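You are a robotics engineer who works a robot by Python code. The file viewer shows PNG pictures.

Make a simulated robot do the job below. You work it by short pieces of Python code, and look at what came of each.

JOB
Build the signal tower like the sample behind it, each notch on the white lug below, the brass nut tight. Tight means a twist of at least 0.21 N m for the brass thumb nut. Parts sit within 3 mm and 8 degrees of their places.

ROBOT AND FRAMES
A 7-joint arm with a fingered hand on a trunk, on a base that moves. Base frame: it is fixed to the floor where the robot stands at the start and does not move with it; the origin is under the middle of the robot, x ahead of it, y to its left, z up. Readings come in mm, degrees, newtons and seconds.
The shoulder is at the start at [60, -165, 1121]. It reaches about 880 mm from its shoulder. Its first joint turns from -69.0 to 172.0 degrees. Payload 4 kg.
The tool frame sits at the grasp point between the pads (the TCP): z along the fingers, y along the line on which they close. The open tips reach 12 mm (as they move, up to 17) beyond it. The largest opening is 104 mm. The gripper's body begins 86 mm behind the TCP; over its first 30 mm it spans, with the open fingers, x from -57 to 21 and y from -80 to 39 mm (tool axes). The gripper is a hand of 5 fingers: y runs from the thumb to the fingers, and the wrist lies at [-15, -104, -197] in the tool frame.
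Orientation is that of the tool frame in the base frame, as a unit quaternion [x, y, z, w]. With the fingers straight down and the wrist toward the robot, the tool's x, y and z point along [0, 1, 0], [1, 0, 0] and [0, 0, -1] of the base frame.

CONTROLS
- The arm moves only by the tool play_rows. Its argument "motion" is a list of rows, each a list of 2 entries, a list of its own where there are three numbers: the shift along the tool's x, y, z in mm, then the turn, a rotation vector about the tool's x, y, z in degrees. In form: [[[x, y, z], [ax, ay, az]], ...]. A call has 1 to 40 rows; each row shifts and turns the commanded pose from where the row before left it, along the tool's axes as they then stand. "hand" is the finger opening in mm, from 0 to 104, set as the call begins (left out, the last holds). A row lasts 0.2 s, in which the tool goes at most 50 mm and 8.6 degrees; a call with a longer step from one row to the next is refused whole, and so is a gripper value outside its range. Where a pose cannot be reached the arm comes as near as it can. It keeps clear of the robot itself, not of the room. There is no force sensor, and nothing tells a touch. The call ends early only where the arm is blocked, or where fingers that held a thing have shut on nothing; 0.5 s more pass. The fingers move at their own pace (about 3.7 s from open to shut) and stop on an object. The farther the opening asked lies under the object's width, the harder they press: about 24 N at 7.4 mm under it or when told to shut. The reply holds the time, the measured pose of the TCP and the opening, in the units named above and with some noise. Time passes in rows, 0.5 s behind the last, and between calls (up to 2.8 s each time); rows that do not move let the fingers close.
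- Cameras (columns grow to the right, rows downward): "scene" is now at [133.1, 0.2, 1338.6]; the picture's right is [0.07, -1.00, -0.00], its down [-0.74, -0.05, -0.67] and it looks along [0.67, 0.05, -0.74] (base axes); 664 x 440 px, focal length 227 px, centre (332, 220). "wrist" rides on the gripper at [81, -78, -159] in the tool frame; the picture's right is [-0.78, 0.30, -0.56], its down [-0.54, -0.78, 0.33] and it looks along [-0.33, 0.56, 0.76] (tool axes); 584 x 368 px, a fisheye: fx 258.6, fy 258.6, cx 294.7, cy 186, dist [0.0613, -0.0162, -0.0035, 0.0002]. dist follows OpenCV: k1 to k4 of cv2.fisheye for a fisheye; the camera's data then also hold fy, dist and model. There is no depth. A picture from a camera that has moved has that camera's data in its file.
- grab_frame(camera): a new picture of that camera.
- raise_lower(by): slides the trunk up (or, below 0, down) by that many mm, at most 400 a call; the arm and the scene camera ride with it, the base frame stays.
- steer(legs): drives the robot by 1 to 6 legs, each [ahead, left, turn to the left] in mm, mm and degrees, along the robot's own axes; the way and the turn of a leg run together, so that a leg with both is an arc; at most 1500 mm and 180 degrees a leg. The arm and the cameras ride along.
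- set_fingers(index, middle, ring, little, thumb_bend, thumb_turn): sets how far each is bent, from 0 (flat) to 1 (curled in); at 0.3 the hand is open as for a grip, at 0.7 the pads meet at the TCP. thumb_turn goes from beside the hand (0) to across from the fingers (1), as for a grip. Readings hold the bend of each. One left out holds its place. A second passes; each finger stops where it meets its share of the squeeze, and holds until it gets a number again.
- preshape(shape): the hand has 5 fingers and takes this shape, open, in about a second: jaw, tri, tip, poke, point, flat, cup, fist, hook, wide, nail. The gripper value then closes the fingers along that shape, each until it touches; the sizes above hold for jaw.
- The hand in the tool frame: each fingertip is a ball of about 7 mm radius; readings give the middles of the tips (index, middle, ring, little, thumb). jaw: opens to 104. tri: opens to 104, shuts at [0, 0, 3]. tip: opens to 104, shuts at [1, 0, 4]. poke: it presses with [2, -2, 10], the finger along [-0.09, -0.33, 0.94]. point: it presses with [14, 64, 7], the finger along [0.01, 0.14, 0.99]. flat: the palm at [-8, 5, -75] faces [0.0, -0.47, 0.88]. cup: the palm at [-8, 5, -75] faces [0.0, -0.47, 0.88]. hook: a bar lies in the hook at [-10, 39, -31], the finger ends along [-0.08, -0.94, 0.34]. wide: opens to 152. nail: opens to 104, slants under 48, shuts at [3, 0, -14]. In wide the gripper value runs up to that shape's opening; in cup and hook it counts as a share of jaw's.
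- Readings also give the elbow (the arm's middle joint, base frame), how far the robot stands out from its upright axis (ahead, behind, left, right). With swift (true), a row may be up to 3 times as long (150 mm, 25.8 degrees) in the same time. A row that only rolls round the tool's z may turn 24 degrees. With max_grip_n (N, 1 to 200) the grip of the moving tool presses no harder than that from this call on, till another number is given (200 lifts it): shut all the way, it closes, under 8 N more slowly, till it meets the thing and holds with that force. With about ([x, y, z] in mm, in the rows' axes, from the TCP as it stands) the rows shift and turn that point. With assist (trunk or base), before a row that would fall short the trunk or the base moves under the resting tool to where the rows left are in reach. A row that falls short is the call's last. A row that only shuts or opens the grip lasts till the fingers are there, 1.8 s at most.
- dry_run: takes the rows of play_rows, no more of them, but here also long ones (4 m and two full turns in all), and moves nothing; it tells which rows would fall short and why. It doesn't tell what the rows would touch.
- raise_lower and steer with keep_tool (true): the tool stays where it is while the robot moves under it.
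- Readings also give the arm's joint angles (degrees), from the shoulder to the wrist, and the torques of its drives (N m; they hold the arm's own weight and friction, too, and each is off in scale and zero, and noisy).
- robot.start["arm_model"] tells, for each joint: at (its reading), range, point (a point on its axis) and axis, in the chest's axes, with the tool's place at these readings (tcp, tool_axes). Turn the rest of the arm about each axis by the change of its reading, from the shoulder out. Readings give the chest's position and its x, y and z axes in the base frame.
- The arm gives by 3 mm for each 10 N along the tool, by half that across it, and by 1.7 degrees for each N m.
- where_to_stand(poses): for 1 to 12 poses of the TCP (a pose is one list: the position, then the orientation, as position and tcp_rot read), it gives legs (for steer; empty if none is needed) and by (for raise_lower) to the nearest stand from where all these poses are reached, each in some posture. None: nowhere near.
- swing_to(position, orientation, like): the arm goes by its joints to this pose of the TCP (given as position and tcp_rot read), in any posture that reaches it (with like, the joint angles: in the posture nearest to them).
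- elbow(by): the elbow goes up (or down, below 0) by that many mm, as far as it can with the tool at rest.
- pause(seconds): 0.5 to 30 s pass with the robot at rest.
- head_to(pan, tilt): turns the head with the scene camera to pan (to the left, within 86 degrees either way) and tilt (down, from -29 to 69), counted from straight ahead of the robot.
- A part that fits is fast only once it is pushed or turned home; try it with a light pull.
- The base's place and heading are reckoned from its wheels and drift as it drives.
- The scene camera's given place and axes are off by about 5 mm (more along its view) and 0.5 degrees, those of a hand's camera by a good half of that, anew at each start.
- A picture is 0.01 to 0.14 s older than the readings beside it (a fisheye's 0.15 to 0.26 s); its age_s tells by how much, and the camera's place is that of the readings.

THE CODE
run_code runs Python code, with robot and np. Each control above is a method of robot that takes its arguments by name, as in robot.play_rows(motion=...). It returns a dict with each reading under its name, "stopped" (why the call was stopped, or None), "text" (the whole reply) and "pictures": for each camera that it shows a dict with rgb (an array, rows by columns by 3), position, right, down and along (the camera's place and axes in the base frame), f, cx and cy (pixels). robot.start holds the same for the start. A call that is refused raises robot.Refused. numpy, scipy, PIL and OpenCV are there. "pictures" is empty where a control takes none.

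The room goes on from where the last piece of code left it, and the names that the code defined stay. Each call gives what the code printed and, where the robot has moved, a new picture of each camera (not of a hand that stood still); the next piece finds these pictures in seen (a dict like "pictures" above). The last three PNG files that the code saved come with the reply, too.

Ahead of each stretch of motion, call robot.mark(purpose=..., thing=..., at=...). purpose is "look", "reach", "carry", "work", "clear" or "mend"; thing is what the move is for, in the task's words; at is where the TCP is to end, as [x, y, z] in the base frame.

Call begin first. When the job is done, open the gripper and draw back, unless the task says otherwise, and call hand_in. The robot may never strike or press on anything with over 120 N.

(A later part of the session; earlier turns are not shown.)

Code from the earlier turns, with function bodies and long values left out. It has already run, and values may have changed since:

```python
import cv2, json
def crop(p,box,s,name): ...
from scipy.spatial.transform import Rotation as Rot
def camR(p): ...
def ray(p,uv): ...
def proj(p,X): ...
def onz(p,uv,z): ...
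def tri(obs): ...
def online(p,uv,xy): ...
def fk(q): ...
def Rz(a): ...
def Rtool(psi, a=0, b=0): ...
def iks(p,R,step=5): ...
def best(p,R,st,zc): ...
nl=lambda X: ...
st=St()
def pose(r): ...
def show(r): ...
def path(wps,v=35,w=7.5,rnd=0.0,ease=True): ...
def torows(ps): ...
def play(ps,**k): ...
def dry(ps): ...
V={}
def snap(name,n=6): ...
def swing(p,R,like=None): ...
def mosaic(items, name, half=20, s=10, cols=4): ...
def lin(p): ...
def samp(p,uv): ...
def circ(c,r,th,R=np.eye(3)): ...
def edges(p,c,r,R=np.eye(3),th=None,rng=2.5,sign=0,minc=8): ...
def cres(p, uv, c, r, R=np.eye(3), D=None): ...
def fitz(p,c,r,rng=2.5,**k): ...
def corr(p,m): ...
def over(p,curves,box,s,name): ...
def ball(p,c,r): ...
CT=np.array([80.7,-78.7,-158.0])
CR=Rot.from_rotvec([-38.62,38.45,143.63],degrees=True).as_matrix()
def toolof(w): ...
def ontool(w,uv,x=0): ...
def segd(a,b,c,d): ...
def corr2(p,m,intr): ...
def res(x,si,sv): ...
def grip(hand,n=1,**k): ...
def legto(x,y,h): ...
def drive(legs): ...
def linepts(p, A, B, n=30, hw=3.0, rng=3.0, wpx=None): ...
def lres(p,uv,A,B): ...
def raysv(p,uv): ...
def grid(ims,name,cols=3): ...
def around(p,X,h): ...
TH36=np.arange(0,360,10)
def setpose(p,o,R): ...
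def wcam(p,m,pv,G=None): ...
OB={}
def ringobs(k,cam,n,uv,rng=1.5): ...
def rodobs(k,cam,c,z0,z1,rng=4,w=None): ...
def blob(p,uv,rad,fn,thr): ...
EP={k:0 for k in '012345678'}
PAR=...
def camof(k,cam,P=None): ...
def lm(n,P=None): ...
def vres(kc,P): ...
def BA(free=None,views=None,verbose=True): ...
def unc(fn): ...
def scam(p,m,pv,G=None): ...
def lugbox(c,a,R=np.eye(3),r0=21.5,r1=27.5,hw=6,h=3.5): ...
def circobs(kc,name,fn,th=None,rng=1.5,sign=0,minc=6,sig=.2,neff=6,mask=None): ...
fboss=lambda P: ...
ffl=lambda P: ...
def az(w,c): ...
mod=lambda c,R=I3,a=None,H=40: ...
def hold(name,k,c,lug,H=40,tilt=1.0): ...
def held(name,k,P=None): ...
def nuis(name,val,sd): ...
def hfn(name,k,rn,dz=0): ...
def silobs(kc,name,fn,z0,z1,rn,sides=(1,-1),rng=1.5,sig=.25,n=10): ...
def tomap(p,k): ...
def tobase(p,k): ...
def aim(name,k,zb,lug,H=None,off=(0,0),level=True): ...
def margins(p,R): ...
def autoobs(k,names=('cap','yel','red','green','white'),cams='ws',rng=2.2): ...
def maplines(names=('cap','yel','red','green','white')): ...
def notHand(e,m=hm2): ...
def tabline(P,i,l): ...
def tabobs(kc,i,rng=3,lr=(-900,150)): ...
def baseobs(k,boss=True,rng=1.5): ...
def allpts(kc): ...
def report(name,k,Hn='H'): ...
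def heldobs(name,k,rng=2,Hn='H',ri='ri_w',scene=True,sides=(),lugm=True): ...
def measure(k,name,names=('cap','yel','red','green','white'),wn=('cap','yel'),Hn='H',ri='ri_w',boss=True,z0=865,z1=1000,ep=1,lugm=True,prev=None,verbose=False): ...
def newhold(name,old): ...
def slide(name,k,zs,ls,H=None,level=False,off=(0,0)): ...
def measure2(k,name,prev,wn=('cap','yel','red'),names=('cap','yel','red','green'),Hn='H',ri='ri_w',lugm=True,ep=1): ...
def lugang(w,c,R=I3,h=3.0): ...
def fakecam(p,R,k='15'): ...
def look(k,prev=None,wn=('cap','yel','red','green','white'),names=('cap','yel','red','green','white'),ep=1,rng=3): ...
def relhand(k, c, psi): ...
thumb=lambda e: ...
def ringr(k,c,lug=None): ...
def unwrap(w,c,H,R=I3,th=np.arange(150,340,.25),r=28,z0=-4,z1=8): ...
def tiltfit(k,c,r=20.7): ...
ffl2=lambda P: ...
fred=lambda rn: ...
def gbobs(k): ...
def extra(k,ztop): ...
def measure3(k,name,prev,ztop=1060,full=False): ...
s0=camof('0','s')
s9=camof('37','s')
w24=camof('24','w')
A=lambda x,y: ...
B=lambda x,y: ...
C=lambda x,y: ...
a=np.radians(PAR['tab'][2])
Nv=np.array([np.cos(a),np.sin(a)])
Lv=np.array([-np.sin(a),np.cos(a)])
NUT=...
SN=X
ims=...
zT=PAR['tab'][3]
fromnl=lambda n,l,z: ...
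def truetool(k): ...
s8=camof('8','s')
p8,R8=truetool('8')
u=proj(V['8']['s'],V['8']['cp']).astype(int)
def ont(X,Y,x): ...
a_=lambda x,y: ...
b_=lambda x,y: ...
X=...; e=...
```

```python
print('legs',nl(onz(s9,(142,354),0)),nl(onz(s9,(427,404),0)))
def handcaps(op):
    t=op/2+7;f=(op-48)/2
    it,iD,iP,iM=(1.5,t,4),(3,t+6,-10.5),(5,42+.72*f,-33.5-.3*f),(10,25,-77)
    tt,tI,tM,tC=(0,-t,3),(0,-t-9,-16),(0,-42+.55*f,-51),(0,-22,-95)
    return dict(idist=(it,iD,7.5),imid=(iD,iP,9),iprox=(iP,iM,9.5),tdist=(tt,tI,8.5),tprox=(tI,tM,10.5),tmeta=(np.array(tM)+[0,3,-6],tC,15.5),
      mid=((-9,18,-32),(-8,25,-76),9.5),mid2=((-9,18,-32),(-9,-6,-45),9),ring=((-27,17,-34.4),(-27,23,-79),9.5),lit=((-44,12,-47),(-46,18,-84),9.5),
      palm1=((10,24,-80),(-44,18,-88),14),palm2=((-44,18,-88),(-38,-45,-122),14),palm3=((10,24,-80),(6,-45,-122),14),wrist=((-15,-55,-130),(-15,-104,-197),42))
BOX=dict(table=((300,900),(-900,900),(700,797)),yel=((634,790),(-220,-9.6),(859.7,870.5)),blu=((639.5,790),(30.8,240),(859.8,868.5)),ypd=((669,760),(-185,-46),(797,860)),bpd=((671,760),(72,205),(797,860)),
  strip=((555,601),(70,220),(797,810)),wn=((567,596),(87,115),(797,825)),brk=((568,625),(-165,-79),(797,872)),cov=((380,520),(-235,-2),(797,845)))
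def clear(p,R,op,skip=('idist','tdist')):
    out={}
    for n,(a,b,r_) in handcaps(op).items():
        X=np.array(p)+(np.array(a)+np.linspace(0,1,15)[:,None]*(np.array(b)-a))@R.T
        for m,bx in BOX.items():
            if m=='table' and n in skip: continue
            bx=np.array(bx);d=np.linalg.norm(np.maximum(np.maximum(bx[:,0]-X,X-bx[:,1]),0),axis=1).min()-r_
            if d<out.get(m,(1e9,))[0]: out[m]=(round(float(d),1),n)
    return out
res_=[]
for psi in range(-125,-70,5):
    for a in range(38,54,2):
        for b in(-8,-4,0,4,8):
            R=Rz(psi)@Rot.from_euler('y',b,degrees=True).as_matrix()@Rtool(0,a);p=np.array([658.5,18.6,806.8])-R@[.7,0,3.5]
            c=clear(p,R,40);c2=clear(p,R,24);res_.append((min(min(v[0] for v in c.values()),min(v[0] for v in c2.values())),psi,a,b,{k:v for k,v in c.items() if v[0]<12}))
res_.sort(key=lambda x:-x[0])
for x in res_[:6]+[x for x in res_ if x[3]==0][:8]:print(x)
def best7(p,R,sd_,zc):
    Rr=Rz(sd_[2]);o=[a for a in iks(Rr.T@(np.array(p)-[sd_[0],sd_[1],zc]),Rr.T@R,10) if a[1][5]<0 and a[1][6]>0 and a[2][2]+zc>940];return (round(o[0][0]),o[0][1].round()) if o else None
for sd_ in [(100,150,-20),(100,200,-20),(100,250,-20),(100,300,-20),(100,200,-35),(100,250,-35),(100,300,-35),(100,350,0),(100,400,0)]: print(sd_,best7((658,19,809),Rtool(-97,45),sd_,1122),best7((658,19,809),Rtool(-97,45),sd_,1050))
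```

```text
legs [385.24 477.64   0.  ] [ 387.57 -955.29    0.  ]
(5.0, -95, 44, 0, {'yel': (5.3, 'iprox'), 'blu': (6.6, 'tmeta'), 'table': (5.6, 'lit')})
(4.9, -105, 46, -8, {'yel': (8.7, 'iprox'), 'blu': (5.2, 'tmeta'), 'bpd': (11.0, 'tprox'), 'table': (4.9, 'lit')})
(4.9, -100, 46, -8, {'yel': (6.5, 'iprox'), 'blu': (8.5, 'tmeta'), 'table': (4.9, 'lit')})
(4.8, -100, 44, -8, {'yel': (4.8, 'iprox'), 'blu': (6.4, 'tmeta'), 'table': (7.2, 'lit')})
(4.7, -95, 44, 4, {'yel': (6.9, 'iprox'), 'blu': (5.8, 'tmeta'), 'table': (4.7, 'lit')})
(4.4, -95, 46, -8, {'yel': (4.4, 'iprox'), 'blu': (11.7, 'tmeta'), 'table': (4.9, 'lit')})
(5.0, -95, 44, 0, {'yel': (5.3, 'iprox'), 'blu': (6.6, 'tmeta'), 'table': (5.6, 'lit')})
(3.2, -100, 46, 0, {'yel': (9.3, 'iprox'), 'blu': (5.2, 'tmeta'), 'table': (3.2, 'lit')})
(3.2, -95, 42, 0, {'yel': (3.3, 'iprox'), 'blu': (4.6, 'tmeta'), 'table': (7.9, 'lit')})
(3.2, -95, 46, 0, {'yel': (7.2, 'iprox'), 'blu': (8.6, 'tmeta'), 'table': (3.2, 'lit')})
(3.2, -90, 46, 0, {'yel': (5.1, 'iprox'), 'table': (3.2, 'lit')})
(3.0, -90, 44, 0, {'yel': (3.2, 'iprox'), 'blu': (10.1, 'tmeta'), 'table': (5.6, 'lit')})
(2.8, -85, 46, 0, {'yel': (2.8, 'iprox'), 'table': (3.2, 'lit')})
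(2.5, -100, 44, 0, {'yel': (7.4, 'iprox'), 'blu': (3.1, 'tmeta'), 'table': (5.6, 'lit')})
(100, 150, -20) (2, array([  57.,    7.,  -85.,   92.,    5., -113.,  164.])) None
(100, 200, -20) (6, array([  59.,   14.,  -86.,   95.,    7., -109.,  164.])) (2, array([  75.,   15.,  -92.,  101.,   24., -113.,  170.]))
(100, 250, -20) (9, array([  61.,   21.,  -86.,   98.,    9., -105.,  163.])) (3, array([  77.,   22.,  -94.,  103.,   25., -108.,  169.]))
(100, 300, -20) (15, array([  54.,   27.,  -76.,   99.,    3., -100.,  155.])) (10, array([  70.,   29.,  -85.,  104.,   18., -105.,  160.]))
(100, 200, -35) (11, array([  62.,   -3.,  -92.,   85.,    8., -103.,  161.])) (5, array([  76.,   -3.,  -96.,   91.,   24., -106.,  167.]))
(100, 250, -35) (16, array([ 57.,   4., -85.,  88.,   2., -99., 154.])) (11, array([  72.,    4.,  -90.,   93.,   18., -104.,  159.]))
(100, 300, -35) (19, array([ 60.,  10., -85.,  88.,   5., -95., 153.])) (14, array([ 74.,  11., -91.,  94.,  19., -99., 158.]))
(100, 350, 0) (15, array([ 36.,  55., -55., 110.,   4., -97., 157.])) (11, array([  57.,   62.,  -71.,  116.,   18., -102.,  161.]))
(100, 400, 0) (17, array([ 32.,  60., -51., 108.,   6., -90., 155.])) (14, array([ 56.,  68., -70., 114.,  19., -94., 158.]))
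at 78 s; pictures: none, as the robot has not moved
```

```python
def best7n(p,R,sd_,zc):
    Rr=Rz(sd_[2]);o=[a for a in iks(Rr.T@(np.array(p)-[sd_[0],sd_[1],zc]),Rr.T@R,5) if a[1][5]<0 and a[1][6]<0 and a[2][2]+zc>940];return (round(o[0][0]),o[0][1].round(),o[0][2].round()) if o else None
for sd_ in [(115,-100,4),(115,-50,4),(115,0,4),(115,50,4),(115,100,4),(115,0,-10),(115,50,-10)]: print(sd_,best7n((658,19,809),Rtool(-95,44),sd_,1121),best7n((590,25,850),Rtool(-95,44),sd_,1121),best7n((560,25,950),Rtool(-95,44),sd_,1121),sep='\n   ')
for sd_ in [(100,250,-35),(100,300,-35),(60,250,-35),(60,300,-30)]: print(sd_,best7((658,19,809),Rtool(-95,44),sd_,1121),best7((590,25,850),Rtool(-95,44),sd_,1121),best7((560,25,950),Rtool(-95,44),sd_,1121),best7((560,25,950),Rtool(-65,44),sd_,1121),sep='\n   ')
```

```text
(115, -100, 4)
   (10, array([  89.,  -13., -122.,   75.,   67., -105., -154.]), array([385., -67., -18.]))
   (6, array([  97.,  -16., -121.,   89.,   78., -109., -143.]), array([380., -53.,  31.]))
   (7, array([ 115.,  -16., -116.,   98.,   94., -108., -142.]), array([355., -52., 129.]))
(115, -50, 4)
   (14, array([  95.,   -9., -129.,   85.,   72.,  -99., -149.]), array([392., -94.,  17.]))
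   (11, array([ 104.,  -12., -127.,   99.,   82., -101., -138.]), array([381., -75.,  68.]))
   (11, array([ 119.,  -10., -119.,  107.,   94., -104., -140.]), array([353., -84., 153.]))
(115, 0, 4)
   (15, array([  96.,   -1., -129.,   94.,   67., -100., -147.]), array([ 398., -142.,   21.]))
   (16, array([ 107.,   -7., -131.,  107.,   81.,  -98., -135.]), array([ 383., -106.,   87.]))
   (16, array([ 126.,   -7., -126.,  116.,   96.,  -95., -138.]), array([ 336., -103.,  190.]))
(115, 50, 4)
   (15, array([  96.,    8., -130.,  101.,   62., -100., -147.]), array([ 397., -191.,   22.]))
   (14, array([ 107.,    1., -133.,  115.,   76.,  -98., -134.]), array([ 388., -154.,   88.]))
   (19, array([ 127.,    1., -128.,  124.,   91.,  -95., -136.]), array([ 339., -148.,  194.]))
(115, 100, 4)
   (15, array([  96.,   16., -130.,  107.,   56., -100., -148.]), array([ 389., -241.,   21.]))
   (12, array([ 107.,   10., -135.,  121.,   69.,  -99., -134.]), array([ 385., -205.,   86.]))
   (13, array([ 127.,    9., -132.,  131.,   85.,  -95., -136.]), array([ 336., -198.,  194.]))
(115, 0, -10)
   (10, array([  89.,  -13., -122.,   84.,   59., -103., -157.]), array([386., -69., -13.]))
   (8, array([  99.,  -15., -121.,   99.,   71., -106., -145.]), array([381., -58.,  39.]))
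   (9, array([ 118.,  -14., -115.,  109.,   87., -104., -145.]), array([350., -59., 145.]))
(115, 50, -10)
   (15, array([  93.,   -6., -125.,   92.,   59., -100., -155.]), array([ 395., -106.,    5.]))
   (12, array([ 102.,   -9., -125.,  107.,   70., -103., -143.]), array([387., -93.,  59.]))
   (15, array([ 122.,   -8., -119.,  116.,   86.,  -99., -143.]), array([348., -94., 167.]))
(100, 250, -35)
   (17, array([ 58.,   5., -85.,  88.,   3., -98., 152.]))
   (6, array([  69.,   11.,  -94.,  107.,   15., -109.,  164.]))
   None
   (17, array([ 86.,  30., -94., 127.,  28., -83., 147.]))
(100, 300, -35)
   (20, array([ 60.,  10., -85.,  89.,   6., -93., 152.]))
   (11, array([  63.,   18.,  -86.,  108.,    9., -104.,  154.]))
   (5, array([  84.,   21.,  -91.,  119.,   31., -110.,  164.]))
   (18, array([  99.,   36., -108.,  126.,   31.,  -70.,  152.]))
(60, 250, -35)
   (22, array([ 59.,  -1., -83.,  78.,   3., -93., 150.]))
   (11, array([  69.,    7.,  -92.,   98.,   15., -104.,  161.]))
   (3, array([  89.,   10.,  -96.,  110.,   37., -109.,  169.]))
   (25, array([ 85.,  26., -93., 119.,  29., -81., 144.]))
(60, 300, -30)
   (20, array([ 62.,  11., -84.,  83.,   8., -91., 152.]))
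   (13, array([  65.,   20.,  -85.,  103.,   11., -102.,  155.]))
   (7, array([  85.,   23.,  -92.,  114.,   32., -108.,  163.]))
   (23, array([ 90.,  39., -97., 121.,  31., -73., 144.]))
at 78 s; pictures: none, as the robot has not moved
```

```python
p0=st.p.copy();Rp=st.R.copy();pe=tobase(fromnl(470,-540,1075),'37')
robot.mark(purpose='clear',thing='cap',at=[float(x) for x in pe.round()])
r=grip(74)
snap('38');EP['38']=1
ps=path([(p0+[0,0,58],Rp),(pe,Rtool(135,10))],v=34,rnd=.4);dry(ps);r=play(ps)
snap('39');EP['39']=1
over(camof('39','s'),[],(265,120,425,290),6,'a.png');
```

```text
t 79.3 stopped None p [805.3 -11.4 998. ] dp [1.09 2.14 0.82] dr [0.22 0.18 0.24] w 73.6
  q [103.1, 53.7, -95.2, 108.2, 118.4, -57.5, -7.7] tq [10.79, -2.93, 4.28, -0.26, 0.48, 0.65, -0.02] elb [939.1, -405.8, 1166.9] chest [446.1, -314.2, 1119.9] xyh [444.9, -311.9, 46.8]
[[9.0, 43.5, 3.7], [-7.9, 43.7, 4.1], [-25.2, -7.7, -55.5], [-37.2, -7.5, -63.8], [-0.3, -45.8, 2.2]]
every row is in reach
fingertips at the last pose, as now bent (base frame): [[662.0, -51.0, 1074.0], [674.0, -39.0, 1071.0], [730.0, -56.0, 1126.0], [740.0, -47.0, 1131.0], [732.0, -107.0, 1073.0]]
t 81.2 stopped None p [ 701.   -74.3 1078.8] dp [0.77 3.8  3.8 ] dr [-0.02  0.18  0.09] w 73.6
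  q [109.3, 51.3, -84.3, 119.1, 130.5, -69.0, -15.7] tq [8.87, -3.0, 3.44, -1.52, 0.64, 0.52, 0.01] elb [934.0, -400.1, 1195.9] chest [445.7, -314.3, 1120.1] xyh [444.9, -311.9, 46.8]
at 81 s; pictures: scene, wrist, a.png
```

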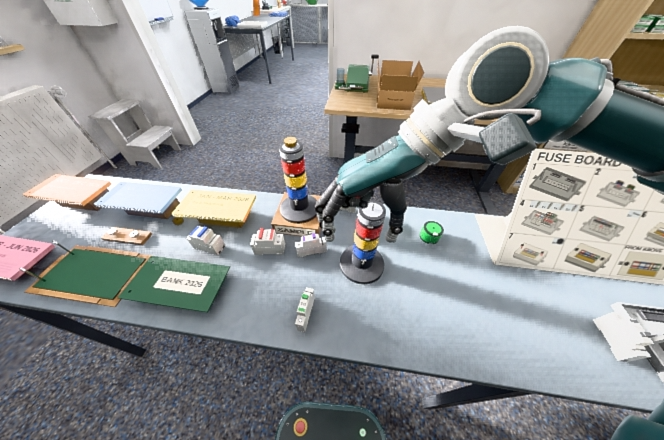

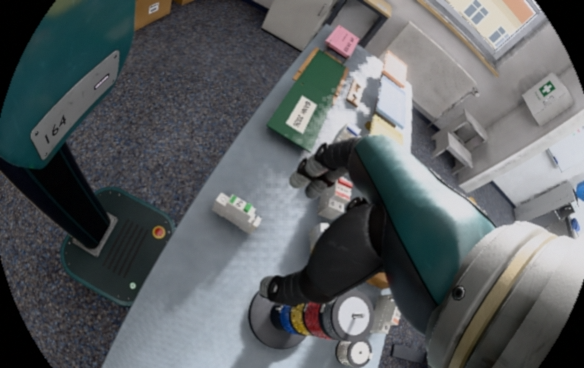

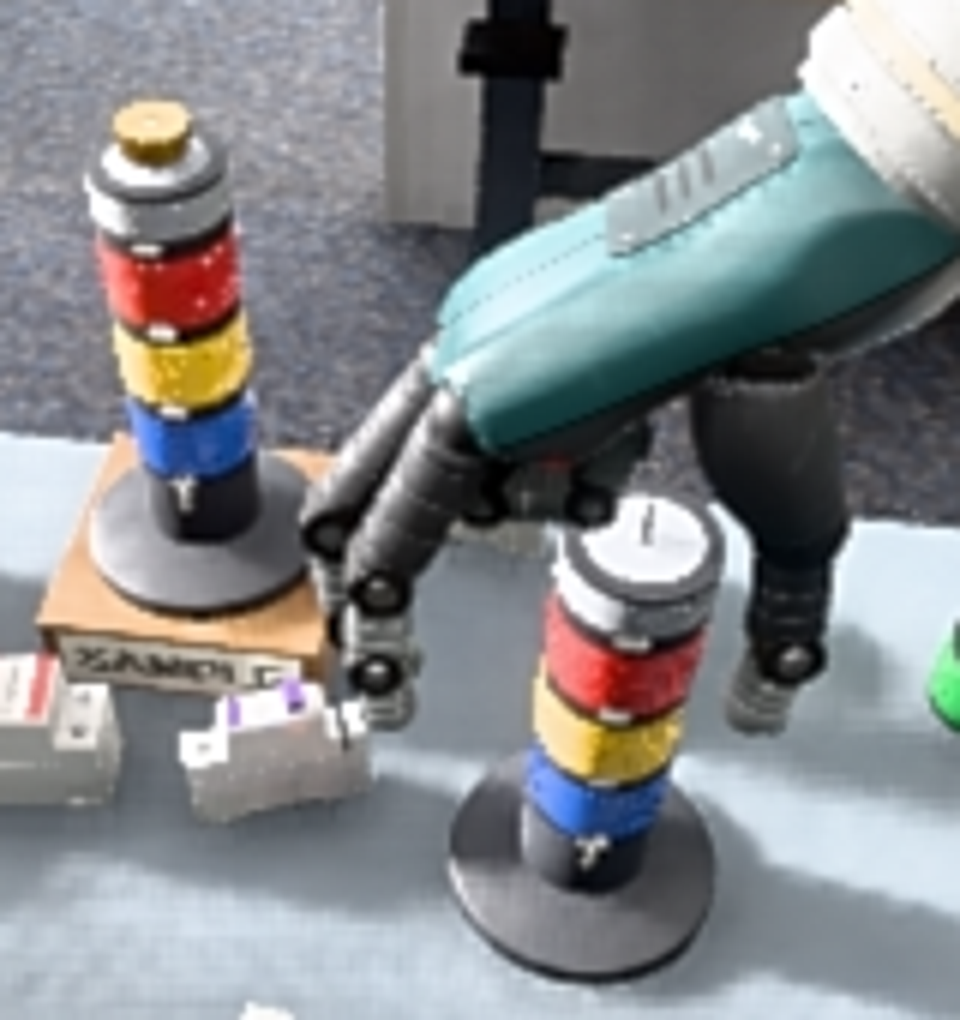

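```python
print(nl(tomap([444.9,-311.9,0],'37')))
robot.mark(purpose='reach',thing='brass nut',at=[float(x) for x in tobase(NUT-[0,0,4],'37').round()])
r=show(robot.preshape(shape='tip'));print(r['fingertips'],r['bend'])
tg=tobase(fromnl(118,10,0),'37');lg=legto(tg[0],tg[1],46.8);print(lg)
r=drive([lg]);snap('40')
crop(V['40']['s'],(0,0,664,440),2,'a.png');crop(V['40']['w'],(0,0,584,368),2,'b.png')
```

```text
[ 123.8 -540.3    0. ]
t 82.1 stopped None p [ 701.2  -74.5 1078.5] dp [0.97 3.6  3.5 ] dr [-0.13  0.13  0.1 ] w 98.1
  q [109.2, 51.4, -84.3, 119.2, 130.6, -69.0, -15.7] tq [9.49, -2.43, 3.9, -1.67, 0.51, 0.59, 0.01] elb [935.8, -397.8, 1198.1] chest [445.7, -314.3, 1120.1] xyh [444.9, -311.9, 46.8]
[[0.3, 58.4, 2.0], [-9.2, -4.0, -45.9], [-25.2, -7.7, -55.5], [-36.2, -8.9, -62.3], [0.2, -59.6, 0.8]] [0.3, 0.92, 0.95, 0.96, 0.34, 0.98]
[36.15291941972242, 549.1375906785372, 0.0]
t 85.3 stopped None p [ 339.1  310.1 1077. ] dp [10.84  3.24  2.  ] dr [0.12 0.34 0.06] w 98.3
  q [109.2, 51.5, -84.3, 119.2, 130.6, -69.0, -15.8] tq [9.81, -3.34, 3.54, -1.71, 0.44, 0.7, 0.02] elb [565.5, -15.1, 1197.4] chest [79.1, 72.3, 1119.9] xyh [70.9, 75.3, 46.3]
at 85 s; pictures: scene, wrist, a.png, b.png
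```

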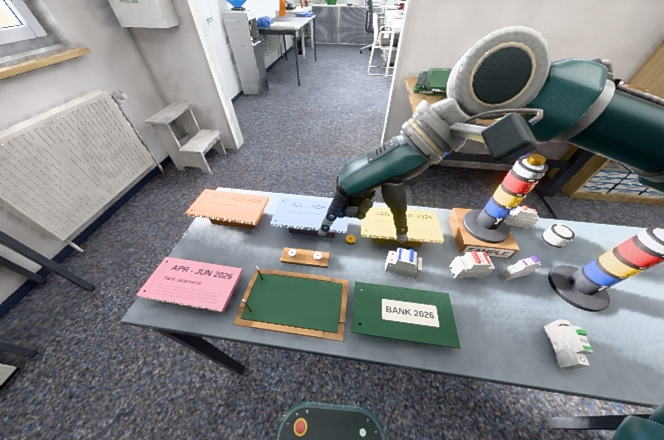

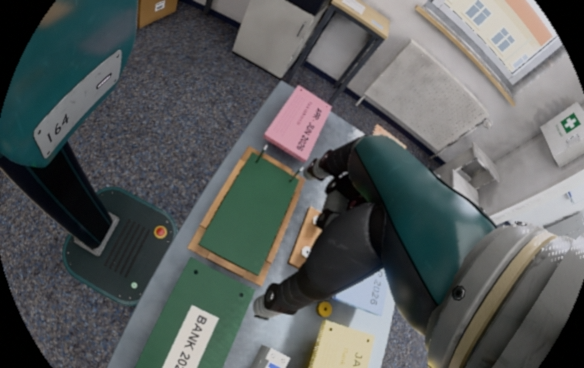

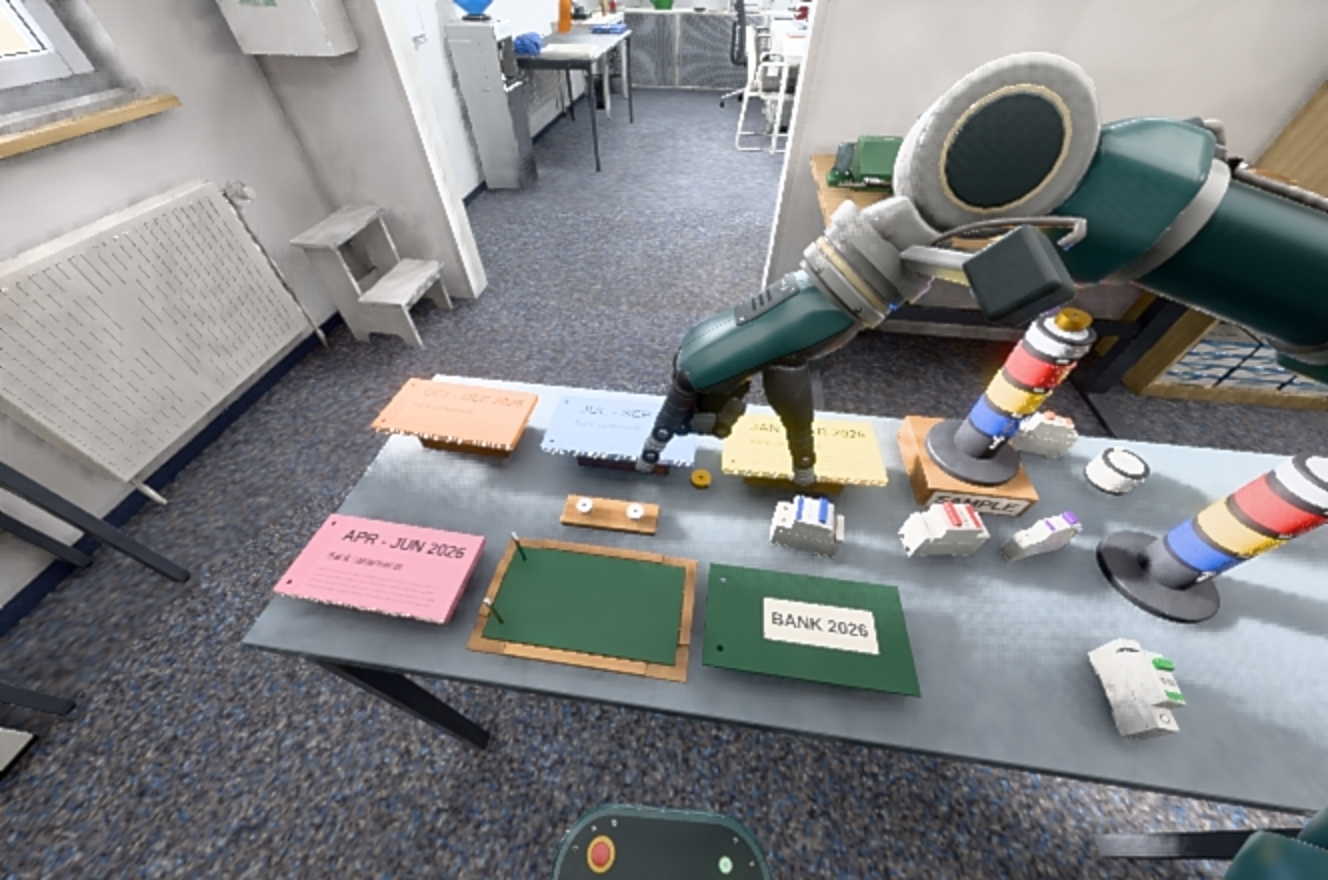

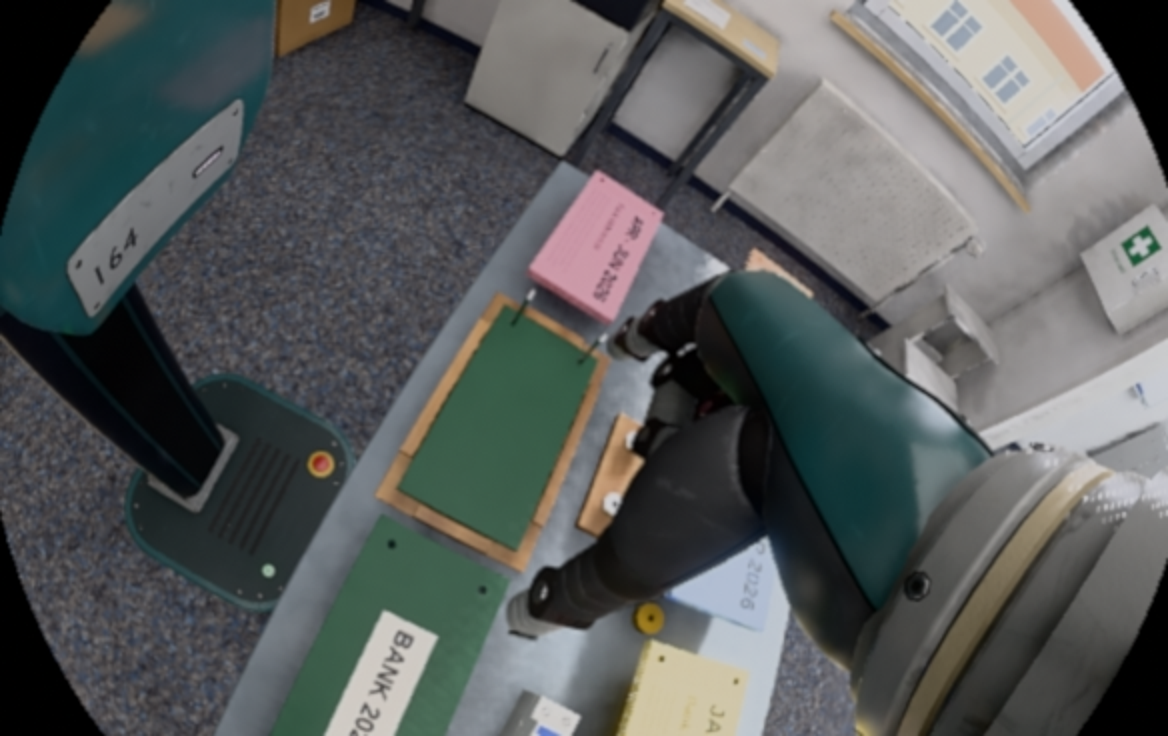

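```python
st.p=pose(st.r)[0]-[.9,3.7,3.0];EP['40']=2;PAR['G2']=np.array([0.,0,0])
print(mosaic([(V['40']['w'],(330,318)),(V['40']['s'],(350,243)),(V['40']['w'],(300,255))],'a.png',30,10,2))
```

```text
[(300, 288), (320, 213), (270, 225)]
at 85 s; pictures: a.png
```

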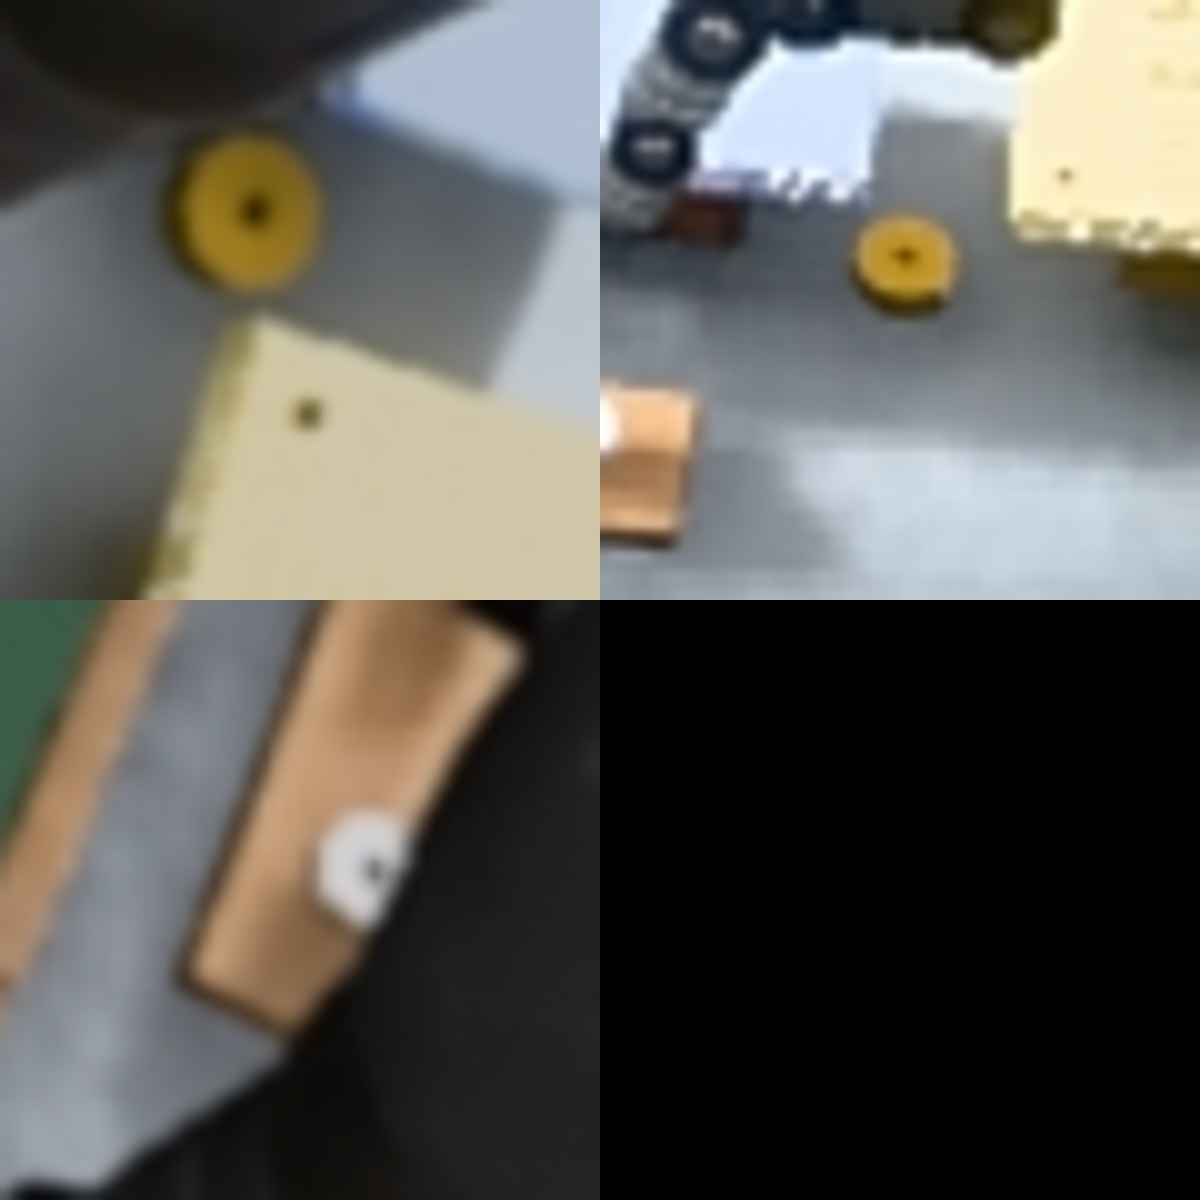

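```python
def dark(p,uv,rad=2):
    g=cv2.GaussianBlur(lin(p).mean(2),(0,0),.7)-cv2.GaussianBlur(lin(p).mean(2),(0,0),1.6);x,y=int(round(uv[0])),int(round(uv[1]));a=g[y-rad:y+rad+1,x-rad:x+rad+1];j,i=np.unravel_index(a.argmin(),a.shape);x+=i-rad;y+=j-rad
    f=lambda a,b,c:.5*(a-c)/(a-2*b+c);return np.array([x+f(*g[y,x-1:x+2]),y+f(*g[y-1:y+2,x])])
PAR['nut']=NUT.copy();PAR['yh']=np.array([491.4,422.2,870.7]);PAR['wn']=fromnl(581.4,101.1,824);PAR['sn']=SN.copy();PAR['yc']=fromnl(634,-10,870);PAR['bc']=fromnl(640,31,868)
def ob(kc,n,uv,s=.3,snapto=True): OB.setdefault(kc,{})[n]=(dark(V[kc[0]][kc[1]],uv,1) if snapto else np.array(uv,float),s)
for n,a1,b1,c1,w4,s4 in [('nut',A(202,280),B(716,234),C(1201,297),(325,308.5),(350.1,238.1)),('yh',A(256,139),B(722,163),C(1299,151),(330.3,328.8),(366,230))]:
    ob(('0','s'),n,a1[1]);ob(('37','s'),n,b1[1],.5,False);ob(('24','w'),n,c1[1],.4,False);ob(('40','w'),n,w4,.2);ob(('40','s'),n,s4)
for n,a1,b1,c1,w4,s4 in [('yc',A(229,184),B(668,182),C(1202,137),(325.2,318.8),(360.3,233.5)),('bc',A(92,243),B(577,165),C(1128,60),(334.5,297.8),(346.5,230.3))]:
    for kc,uv in [(('0','s'),a1[1]),(('37','s'),b1[1]),(('24','w'),c1[1]),(('40','w'),w4),(('40','s'),s4)]: ob(kc,n,uv,.8,False)
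ob(('0','s'),'wn',b_(387,600)[1]);ob(('24','w'),'wn',a_(337,170)[1]);ob(('40','w'),'wn',(307,251.5),.3,False);ob(('40','s'),'wn',(317.5,254.5))
for k,uv in [('37',(405.3,48.9)),('22',(483,19.2)),('30',(478.5,74.9))]: ob((k,'w'),'sn',uv,.4,False)
ob(('40','s'),'sn',(538,158.3),.7,False);ob(('0','s'),'sn',(265,110.3),.7,False)
vs=[('40','w'),('40','s')];BA(free=vs+['G2'],views=vs)
autoobs('40',('white',),'s');tabobs(('40','w'),0,3,(-150,450));tabobs(('40','s'),1,2,(-880,-600))
BA(verbose=['G1','G2','nut','yh','wn','yc','bc','tab','mw','ms','rod','boss']+vs)
zT=PAR['tab'][3]
for n in('nut','yh','yc','bc','wn'):print(n,nl(PAR[n])-[0,0,zT])
w=camof('40','w');print(fitz(w,PAR['nut'],14,rng=1.5,th=np.arange(-60,100,8))[:3])
PSI0=PAR['tab'][2]-PAR['G2'][2]
Rn=Rtool(PSI0-95,44);p1=tobase(fromnl(565,25,900),'40')
Cc=np.array(st.r['chest axes']).T;ch=np.array(st.r['chest position'])
o=[a for a in iks(Cc.T@(p1-ch),Cc.T@Rn,5) if a[1][5]<0 and a[1][6]<0];qb=o[0][1];print(o[0][0],qb)
qa=np.array(st.r['joint angles'])
for s in np.linspace(0,1,7):
    t,R,pts,_=fk(qa+(qb-qa)*s);print(nl(Cc@t+ch).round(),nl(Cc@pts[3]+ch).round(),nl(Cc@pts[5]+ch).round(),(Cc@R)[2])
```

```text
chi2 6.1 n (37, 17)
('40', 'w') [ 0.05 -0.14 -0.04 -0.03 -0.04  0.01 -0.01] +- [0.65 0.67 0.66 0.12 0.12 0.14 0.25] ('rms', np.float64(0.5))
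('40', 's') [-0.1  -0.21 -0.14  0.06 -0.01 -0.01  0.  ] +- [0.57 0.57 0.58 0.08 0.08 0.09 1.  ] ('rms', np.float64(0.5))
G2 [ 8.75 14.85  0.7 ] +- [1.82 1.79 0.22] 
s white ok [-0.2 -1. ] 21.5 0.14 45 | 
chi2 1046.7 n (8811, 630)
mw [-1.33  2.17  0.37 -0.25  0.13 -0.02] +- [0.42 0.81 1.12 0.04 0.06 0.1 ] 
ms [-1.15 -3.38  1.5  -0.35  0.43 -0.21  0.  ] +- [0.71 0.95 1.18 0.04 0.07 0.07 0.01] 
rod [ 815.8   -11.31 1025.06] +- [0.47 0.57 1.36] 
G1 [11.24 -0.09  0.23] +- [0.68 0.77 0.07] 
boss [856.69  28.12] +- [1.35 0.06] 
tab [361.21 841.09  42.66 796.81] +- [1.08 1.23 0.11 1.42] 
G2 [ 6.87 14.39  0.41] +- [1.58 1.66 0.14] 
nut [471.4  459.61 813.88] +- [1.27 1.33 1.89] 
yh [491.16 422.89 869.88] +- [1.21 1.19 1.75] 
wn [359.29 469.31 823.32] +- [1.24 1.42 1.86] 
yc [472.41 423.27 868.97] +- [1.39 1.79 2.16] 
bc [449.75 455.47 868.56] +- [1.43 1.92 2.22] 
('40', 'w') [-0.12  0.   -0.36 -0.07 -0.02  0.01  0.14] +- [0.65 0.67 0.6  0.12 0.12 0.13 0.21] ('rms', np.float64(0.2))
('40', 's') [ 0.07 -0.04  0.04 -0.01 -0.02  0.03  0.  ] +- [0.57 0.56 0.57 0.08 0.08 0.08 1.  ] ('rms', np.float64(0.2))
nut [658.11  18.7   17.07]
yh [647.77 -21.7   73.07]
yc [634.23  -8.72  72.15]
bc [639.38  30.31  71.74]
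wn [582.22 101.78  26.5 ]
(array([471.48, 459.58, 813.88]), np.float64(13.946173312274583), np.float64(0.0668372296691612))
15.945625421319818 [ 115.47   -6.   -127.02  114.69   88.16  -99.05 -133.65]
[ 456.    2. 1077.] [ 406. -396. 1196.] [ 509. -101. 1269.] [ 0.18 -0.   -0.98]
[ 469.    5. 1022.] [ 440. -352. 1211.] [ 510.  -40. 1237.] [ 0.02 -0.22 -0.97]
[485.   4. 977.] [ 465. -303. 1225.] [ 501.   14. 1200.] [ 0.01 -0.45 -0.9 ]
[504.   4. 944.] [ 482. -251. 1237.] [ 484.   61. 1160.] [ 0.16 -0.58 -0.8 ]
[522.   6. 921.] [ 490. -196. 1245.] [ 463.   97. 1117.] [ 0.4  -0.55 -0.73]
[540.  11. 907.] [ 490. -140. 1251.] [ 440.  122. 1073.] [ 0.62 -0.35 -0.71]
[555.  18. 900.] [ 481.  -85. 1253.] [ 417.  136. 1031.] [ 0.7   0.   -0.72]
at 85 s; pictures: none, as the robot has not moved
```

```python
robot.mark(purpose='reach',thing='brass nut',at=[float(x) for x in tobase(PAR['nut']-[0,0,3],'40').round()])
swing(p1,Rn,qb);snap('41');EP['41']=2
w=camof('41','w');over(w,[np.array([PAR[n] for n in('nut','yh','wn','yc','bc')]),circ(PAR['nut'],14,TH36)],(0,0,584,368),2,'a.png')
over(w,[np.array([PAR[n] for n in('nut','yh','wn','yc','bc')]),circ(PAR['nut'],14,TH36)],around(w,PAR['nut'],70),7,'b.png');
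```

```text
t 88.6 stopped None p [394.  390.6 900.2] dp [-0.64  0.75  0.2 ] dr [ 0.04  0.14 -0.09] w 98.7
  q [107.5, -0.7, -120.1, 114.9, 82.6, -109.3, -134.1] tq [10.59, 0.94, 2.52, -0.14, 0.0, -1.02, -0.04] elb [446.1, 254.6, 1212.7] chest [77.6, 76.5, 1118.6] xyh [70.6, 75.6, 46.4]
at 89 s; pictures: scene, wrist, a.png, b.png
```

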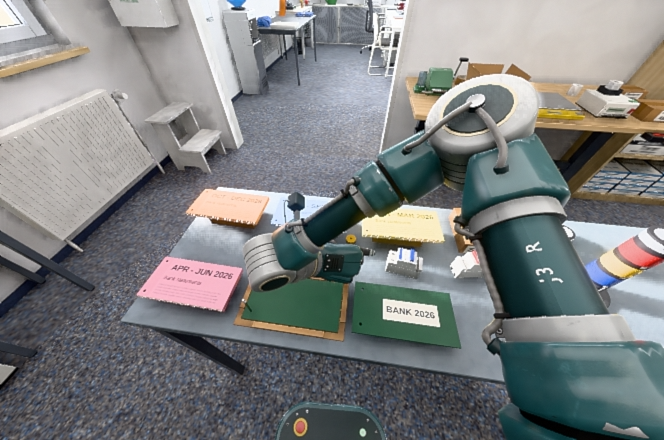

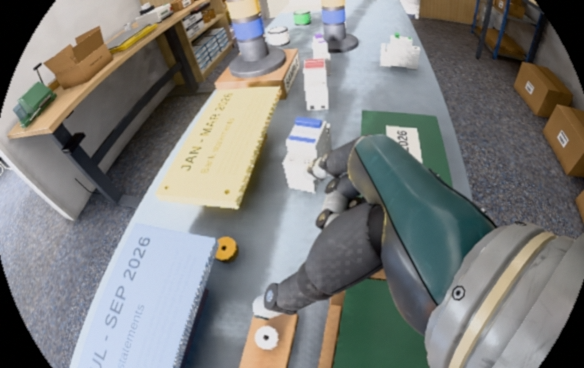

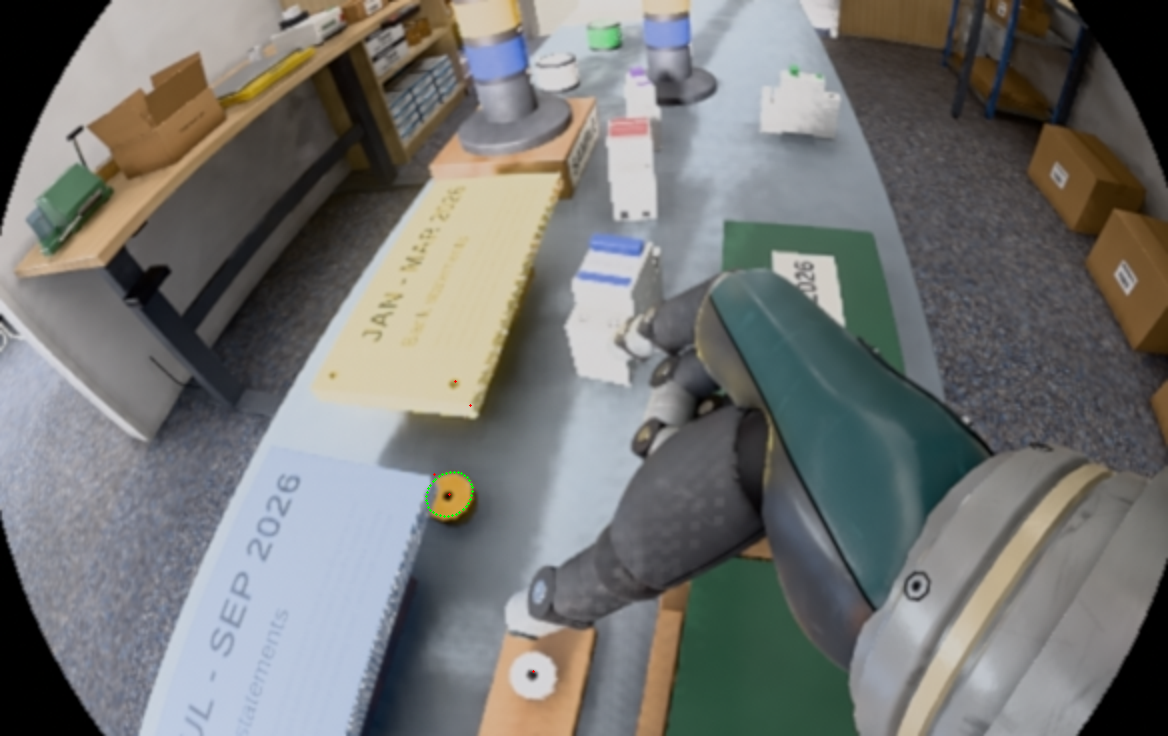

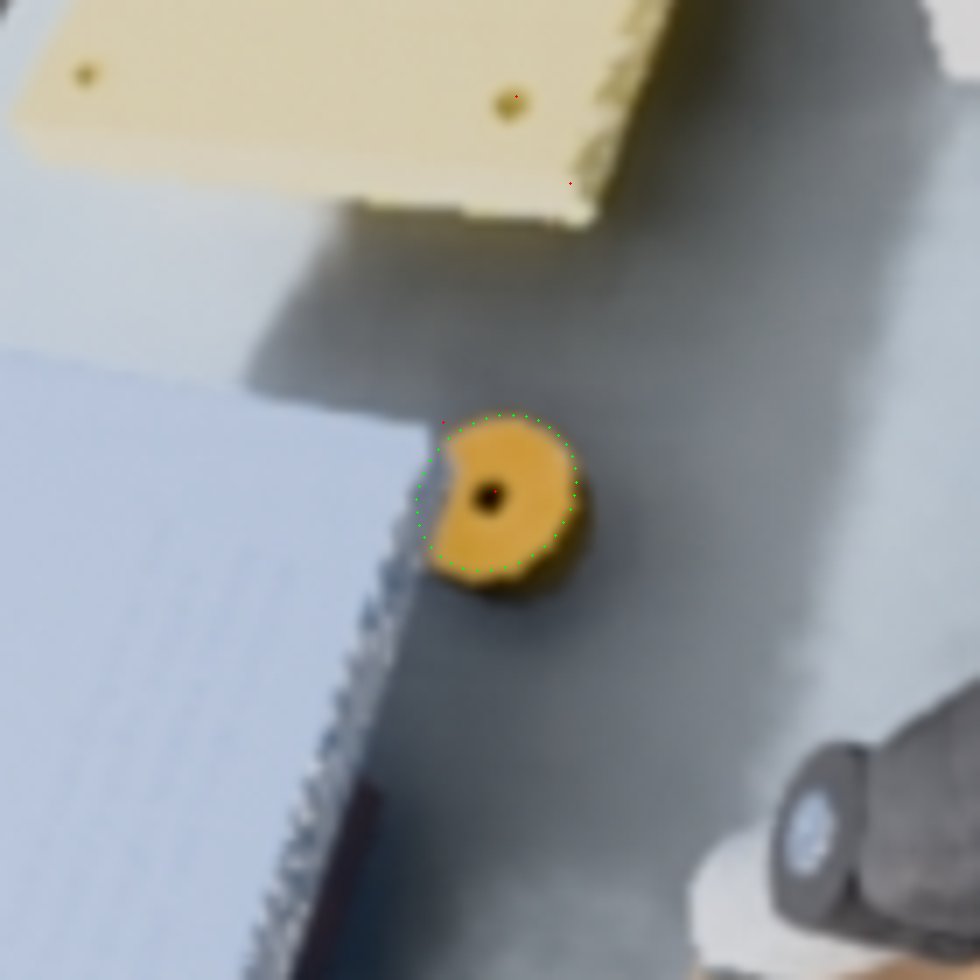

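```python
def nutlook(k,names=('nut','yh','wn'),sn=('nut',),full=False):
    if k not in V: snap(k)
    EP[k]=2
    for cam,L in(('w',names),('s',sn)):
        for n in L:
            u=proj(camof(k,cam),PAR[n]);uv=dark(V[k][cam],u,4 if cam=='w' else 1);OB.setdefault((k,cam),{})[n]=(uv,.2 if cam=='w' else .3);print(cam,n,(uv-u).round(1),end=' ')
    tabobs((k,'w'),1,3,(-200,60));tabobs((k,'w'),0,3,(-700,-150))
    vs=[kc for kc in[(k,'w'),(k,'s')] if kc in OB]
    if full: BA(verbose=['G2','nut','mw']+vs)
    else: BA(free=vs,views=vs)
b=around(w,PAR['nut'],70);ob(('41','w'),'yc',(b[0]+563/7-.5,b[1]+190/7-.5),.5,False);ob(('41','w'),'bc',(b[0]+434/7-.5,b[1]+427/7-.5),.5,False)
nutlook('41',full=True);zT=PAR['tab'][3]
for n in('nut','yh','yc','bc','wn'):print(n,nl(PAR[n])-[0,0,zT])
BOX['cov']=((380,520),(-235,-2),(797,830));BOX['tray']=((380,530),(10,270),(797,812))
pT,RT=truetool('41');print(nl(pT),nl(tomap(st.p,'41')),Rot.from_matrix(RT@Rtool(PAR['tab'][2]-95,44).T).as_rotvec(degrees=True))
Rl=Rtool(-95,44);gl=nl(PAR['nut'])-[0,0,5.5]-Rl@[.3,0,2.5];print(gl)
for p in (gl+[-60,5,40],gl+[-40,3.5,12],gl+[-20,2,2],gl): print(p.round(),{k:v for k,v in clear(p,Rl,42).items() if v[0]<25})
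def cmdfor(k,target): return st.p+Rz(-PAR['G%d'%EP[k]][2])@(target-truetool(k)[0])
ps=path([(cmdfor('41',fromnl(*(gl+[-40,3.5,12]))),Rn)],v=22);dry(ps+[(cmdfor('41',fromnl(*gl)),Rn)])
```

```text
w nut [-0.9  1. ] w yh [-1.3  1.4] w wn [-0.4  1.4] s nut [-0.4 -0.1] chi2 1050.5 n (8977, 644)
mw [-1.24  2.04  0.35 -0.25  0.13 -0.02] +- [0.4  0.79 1.09 0.04 0.06 0.1 ] 
G2 [ 7.01 13.41  0.38] +- [1.31 1.3  0.12] 
nut [471.5  459.56 814.22] +- [1.22 1.15 1.69] 
('41', 'w') [ 0.14 -0.23 -0.16 -0.04 -0.01 -0.06  0.04] +- [0.58 0.62 0.53 0.13 0.09 0.11 0.21] ('rms', np.float64(0.1))
('41', 's') [ 0.07 -0.02 -0.    0.01  0.02 -0.    0.  ] +- [0.56 0.56 0.6  0.07 0.08 0.1  1.  ] ('rms', np.float64(0.1))
nut [658.15  18.59  17.27]
yh [648.13 -21.61  72.66]
yc [634.35  -8.87  72.32]
bc [639.54  29.89  72.33]
wn [581.95 101.65  26.71]
[562.18  24.78 900.25] [564.8   24.21 900.  ] [ 0.02  0.19 -0.19]
[656.2   18.76 810.31]
[596.  24. 850.] {'cov': (23.0, 'lit')}
[616.  22. 822.] {'strip': (16.3, 'tprox'), 'wn': (19.2, 'tprox'), 'cov': (13.9, 'lit'), 'tray': (14.8, 'lit'), 'table': (19.0, 'lit')}
[636.  21. 812.] {'yel': (19.0, 'iprox'), 'blu': (22.3, 'tprox'), 'strip': (20.2, 'tprox'), 'wn': (20.8, 'tmeta'), 'cov': (15.8, 'palm2'), 'tray': (20.9, 'lit'), 'table': (9.0, 'lit')}
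[656.  19. 810.] {'yel': (4.0, 'iprox'), 'blu': (5.5, 'tmeta'), 'bpd': (16.9, 'tprox'), 'table': (7.0, 'lit')}
every row is in reach
fingertips at the last pose, as now bent (base frame): [[504.0, 403.0, 809.0], [435.0, 428.0, 838.0], [419.0, 420.0, 833.0], [408.0, 414.0, 830.0], [433.0, 497.0, 809.0]]
at 89 s; pictures: scene, wrist
```

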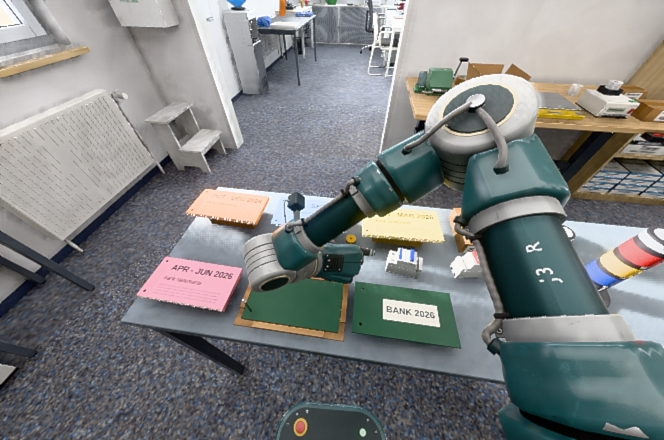

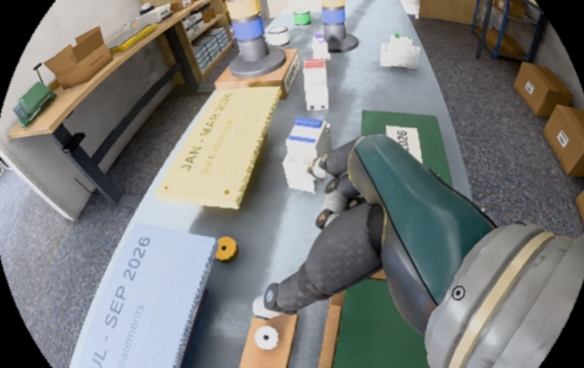

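```python
Rn=Rtool(PSI0-95.5,45);Rl=Rtool(-95.5,45);gl=nl(PAR['nut'])-[0,0,5.5]-Rl@[.3,0,2.5]
ps=path([(cmdfor('41',fromnl(*(gl+[-36,3.5,9]))),Rn)],v=12.5);print(len(ps))
r=play(ps,hand=42);print(r['fingertips'])
nutlook('42',names=('yh','wn'),sn=())
w=camof('42','w');pT,RT=truetool('42');print(nl(pT),nl(pT)-gl)
tips=np.array(r['fingertips'])
over(w,[np.array([PAR[n] for n in('nut','yh','wn','yc','bc')]),circ(PAR['nut'],14,TH36)]+[ball(w,pT+RT@tips[i],7) for i in(0,4)],(180,130,420,330),5,'a.png')
s_=camof('42','s');over(s_,[circ(PAR['nut'],14,TH36[::2])],around(s_,PAR['nut'],50),9,'b.png');
```

```text
9
t 90.8 stopped None p [438.  426.7 820.9] dp [-1.24 -0.31  1.88] dr [-0.22  0.07  0.27] w 39.1
  q [96.3, -0.7, -127.2, 101.5, 69.4, -104.8, -140.0] tq [12.17, -0.81, 2.81, 0.4, -0.2, -0.92, -0.05] elb [454.6, 265.0, 1145.3] chest [77.8, 75.6, 1119.4] xyh [70.6, 75.6, 46.4]
[[-0.5, 27.9, 4.2], [-9.2, -4.1, -47.4], [-25.4, -6.8, -54.5], [-36.1, -7.8, -62.0], [0.1, -28.7, 2.6]]
w yh [-4.1  0.5] w wn [-3.1 -3. ] chi2 43.7 n (100, 7)
('42', 'w') [-2.21 -0.46  1.33  0.01  0.38 -0.24  0.61] +- [0.18 0.18 0.42 0.12 0.07 0.09 0.16] ('rms', np.float64(0.5))
[617.34  22.7  820.99] [-38.84   3.93  10.72]
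at 91 s; pictures: scene, wrist, a.png, b.png
```

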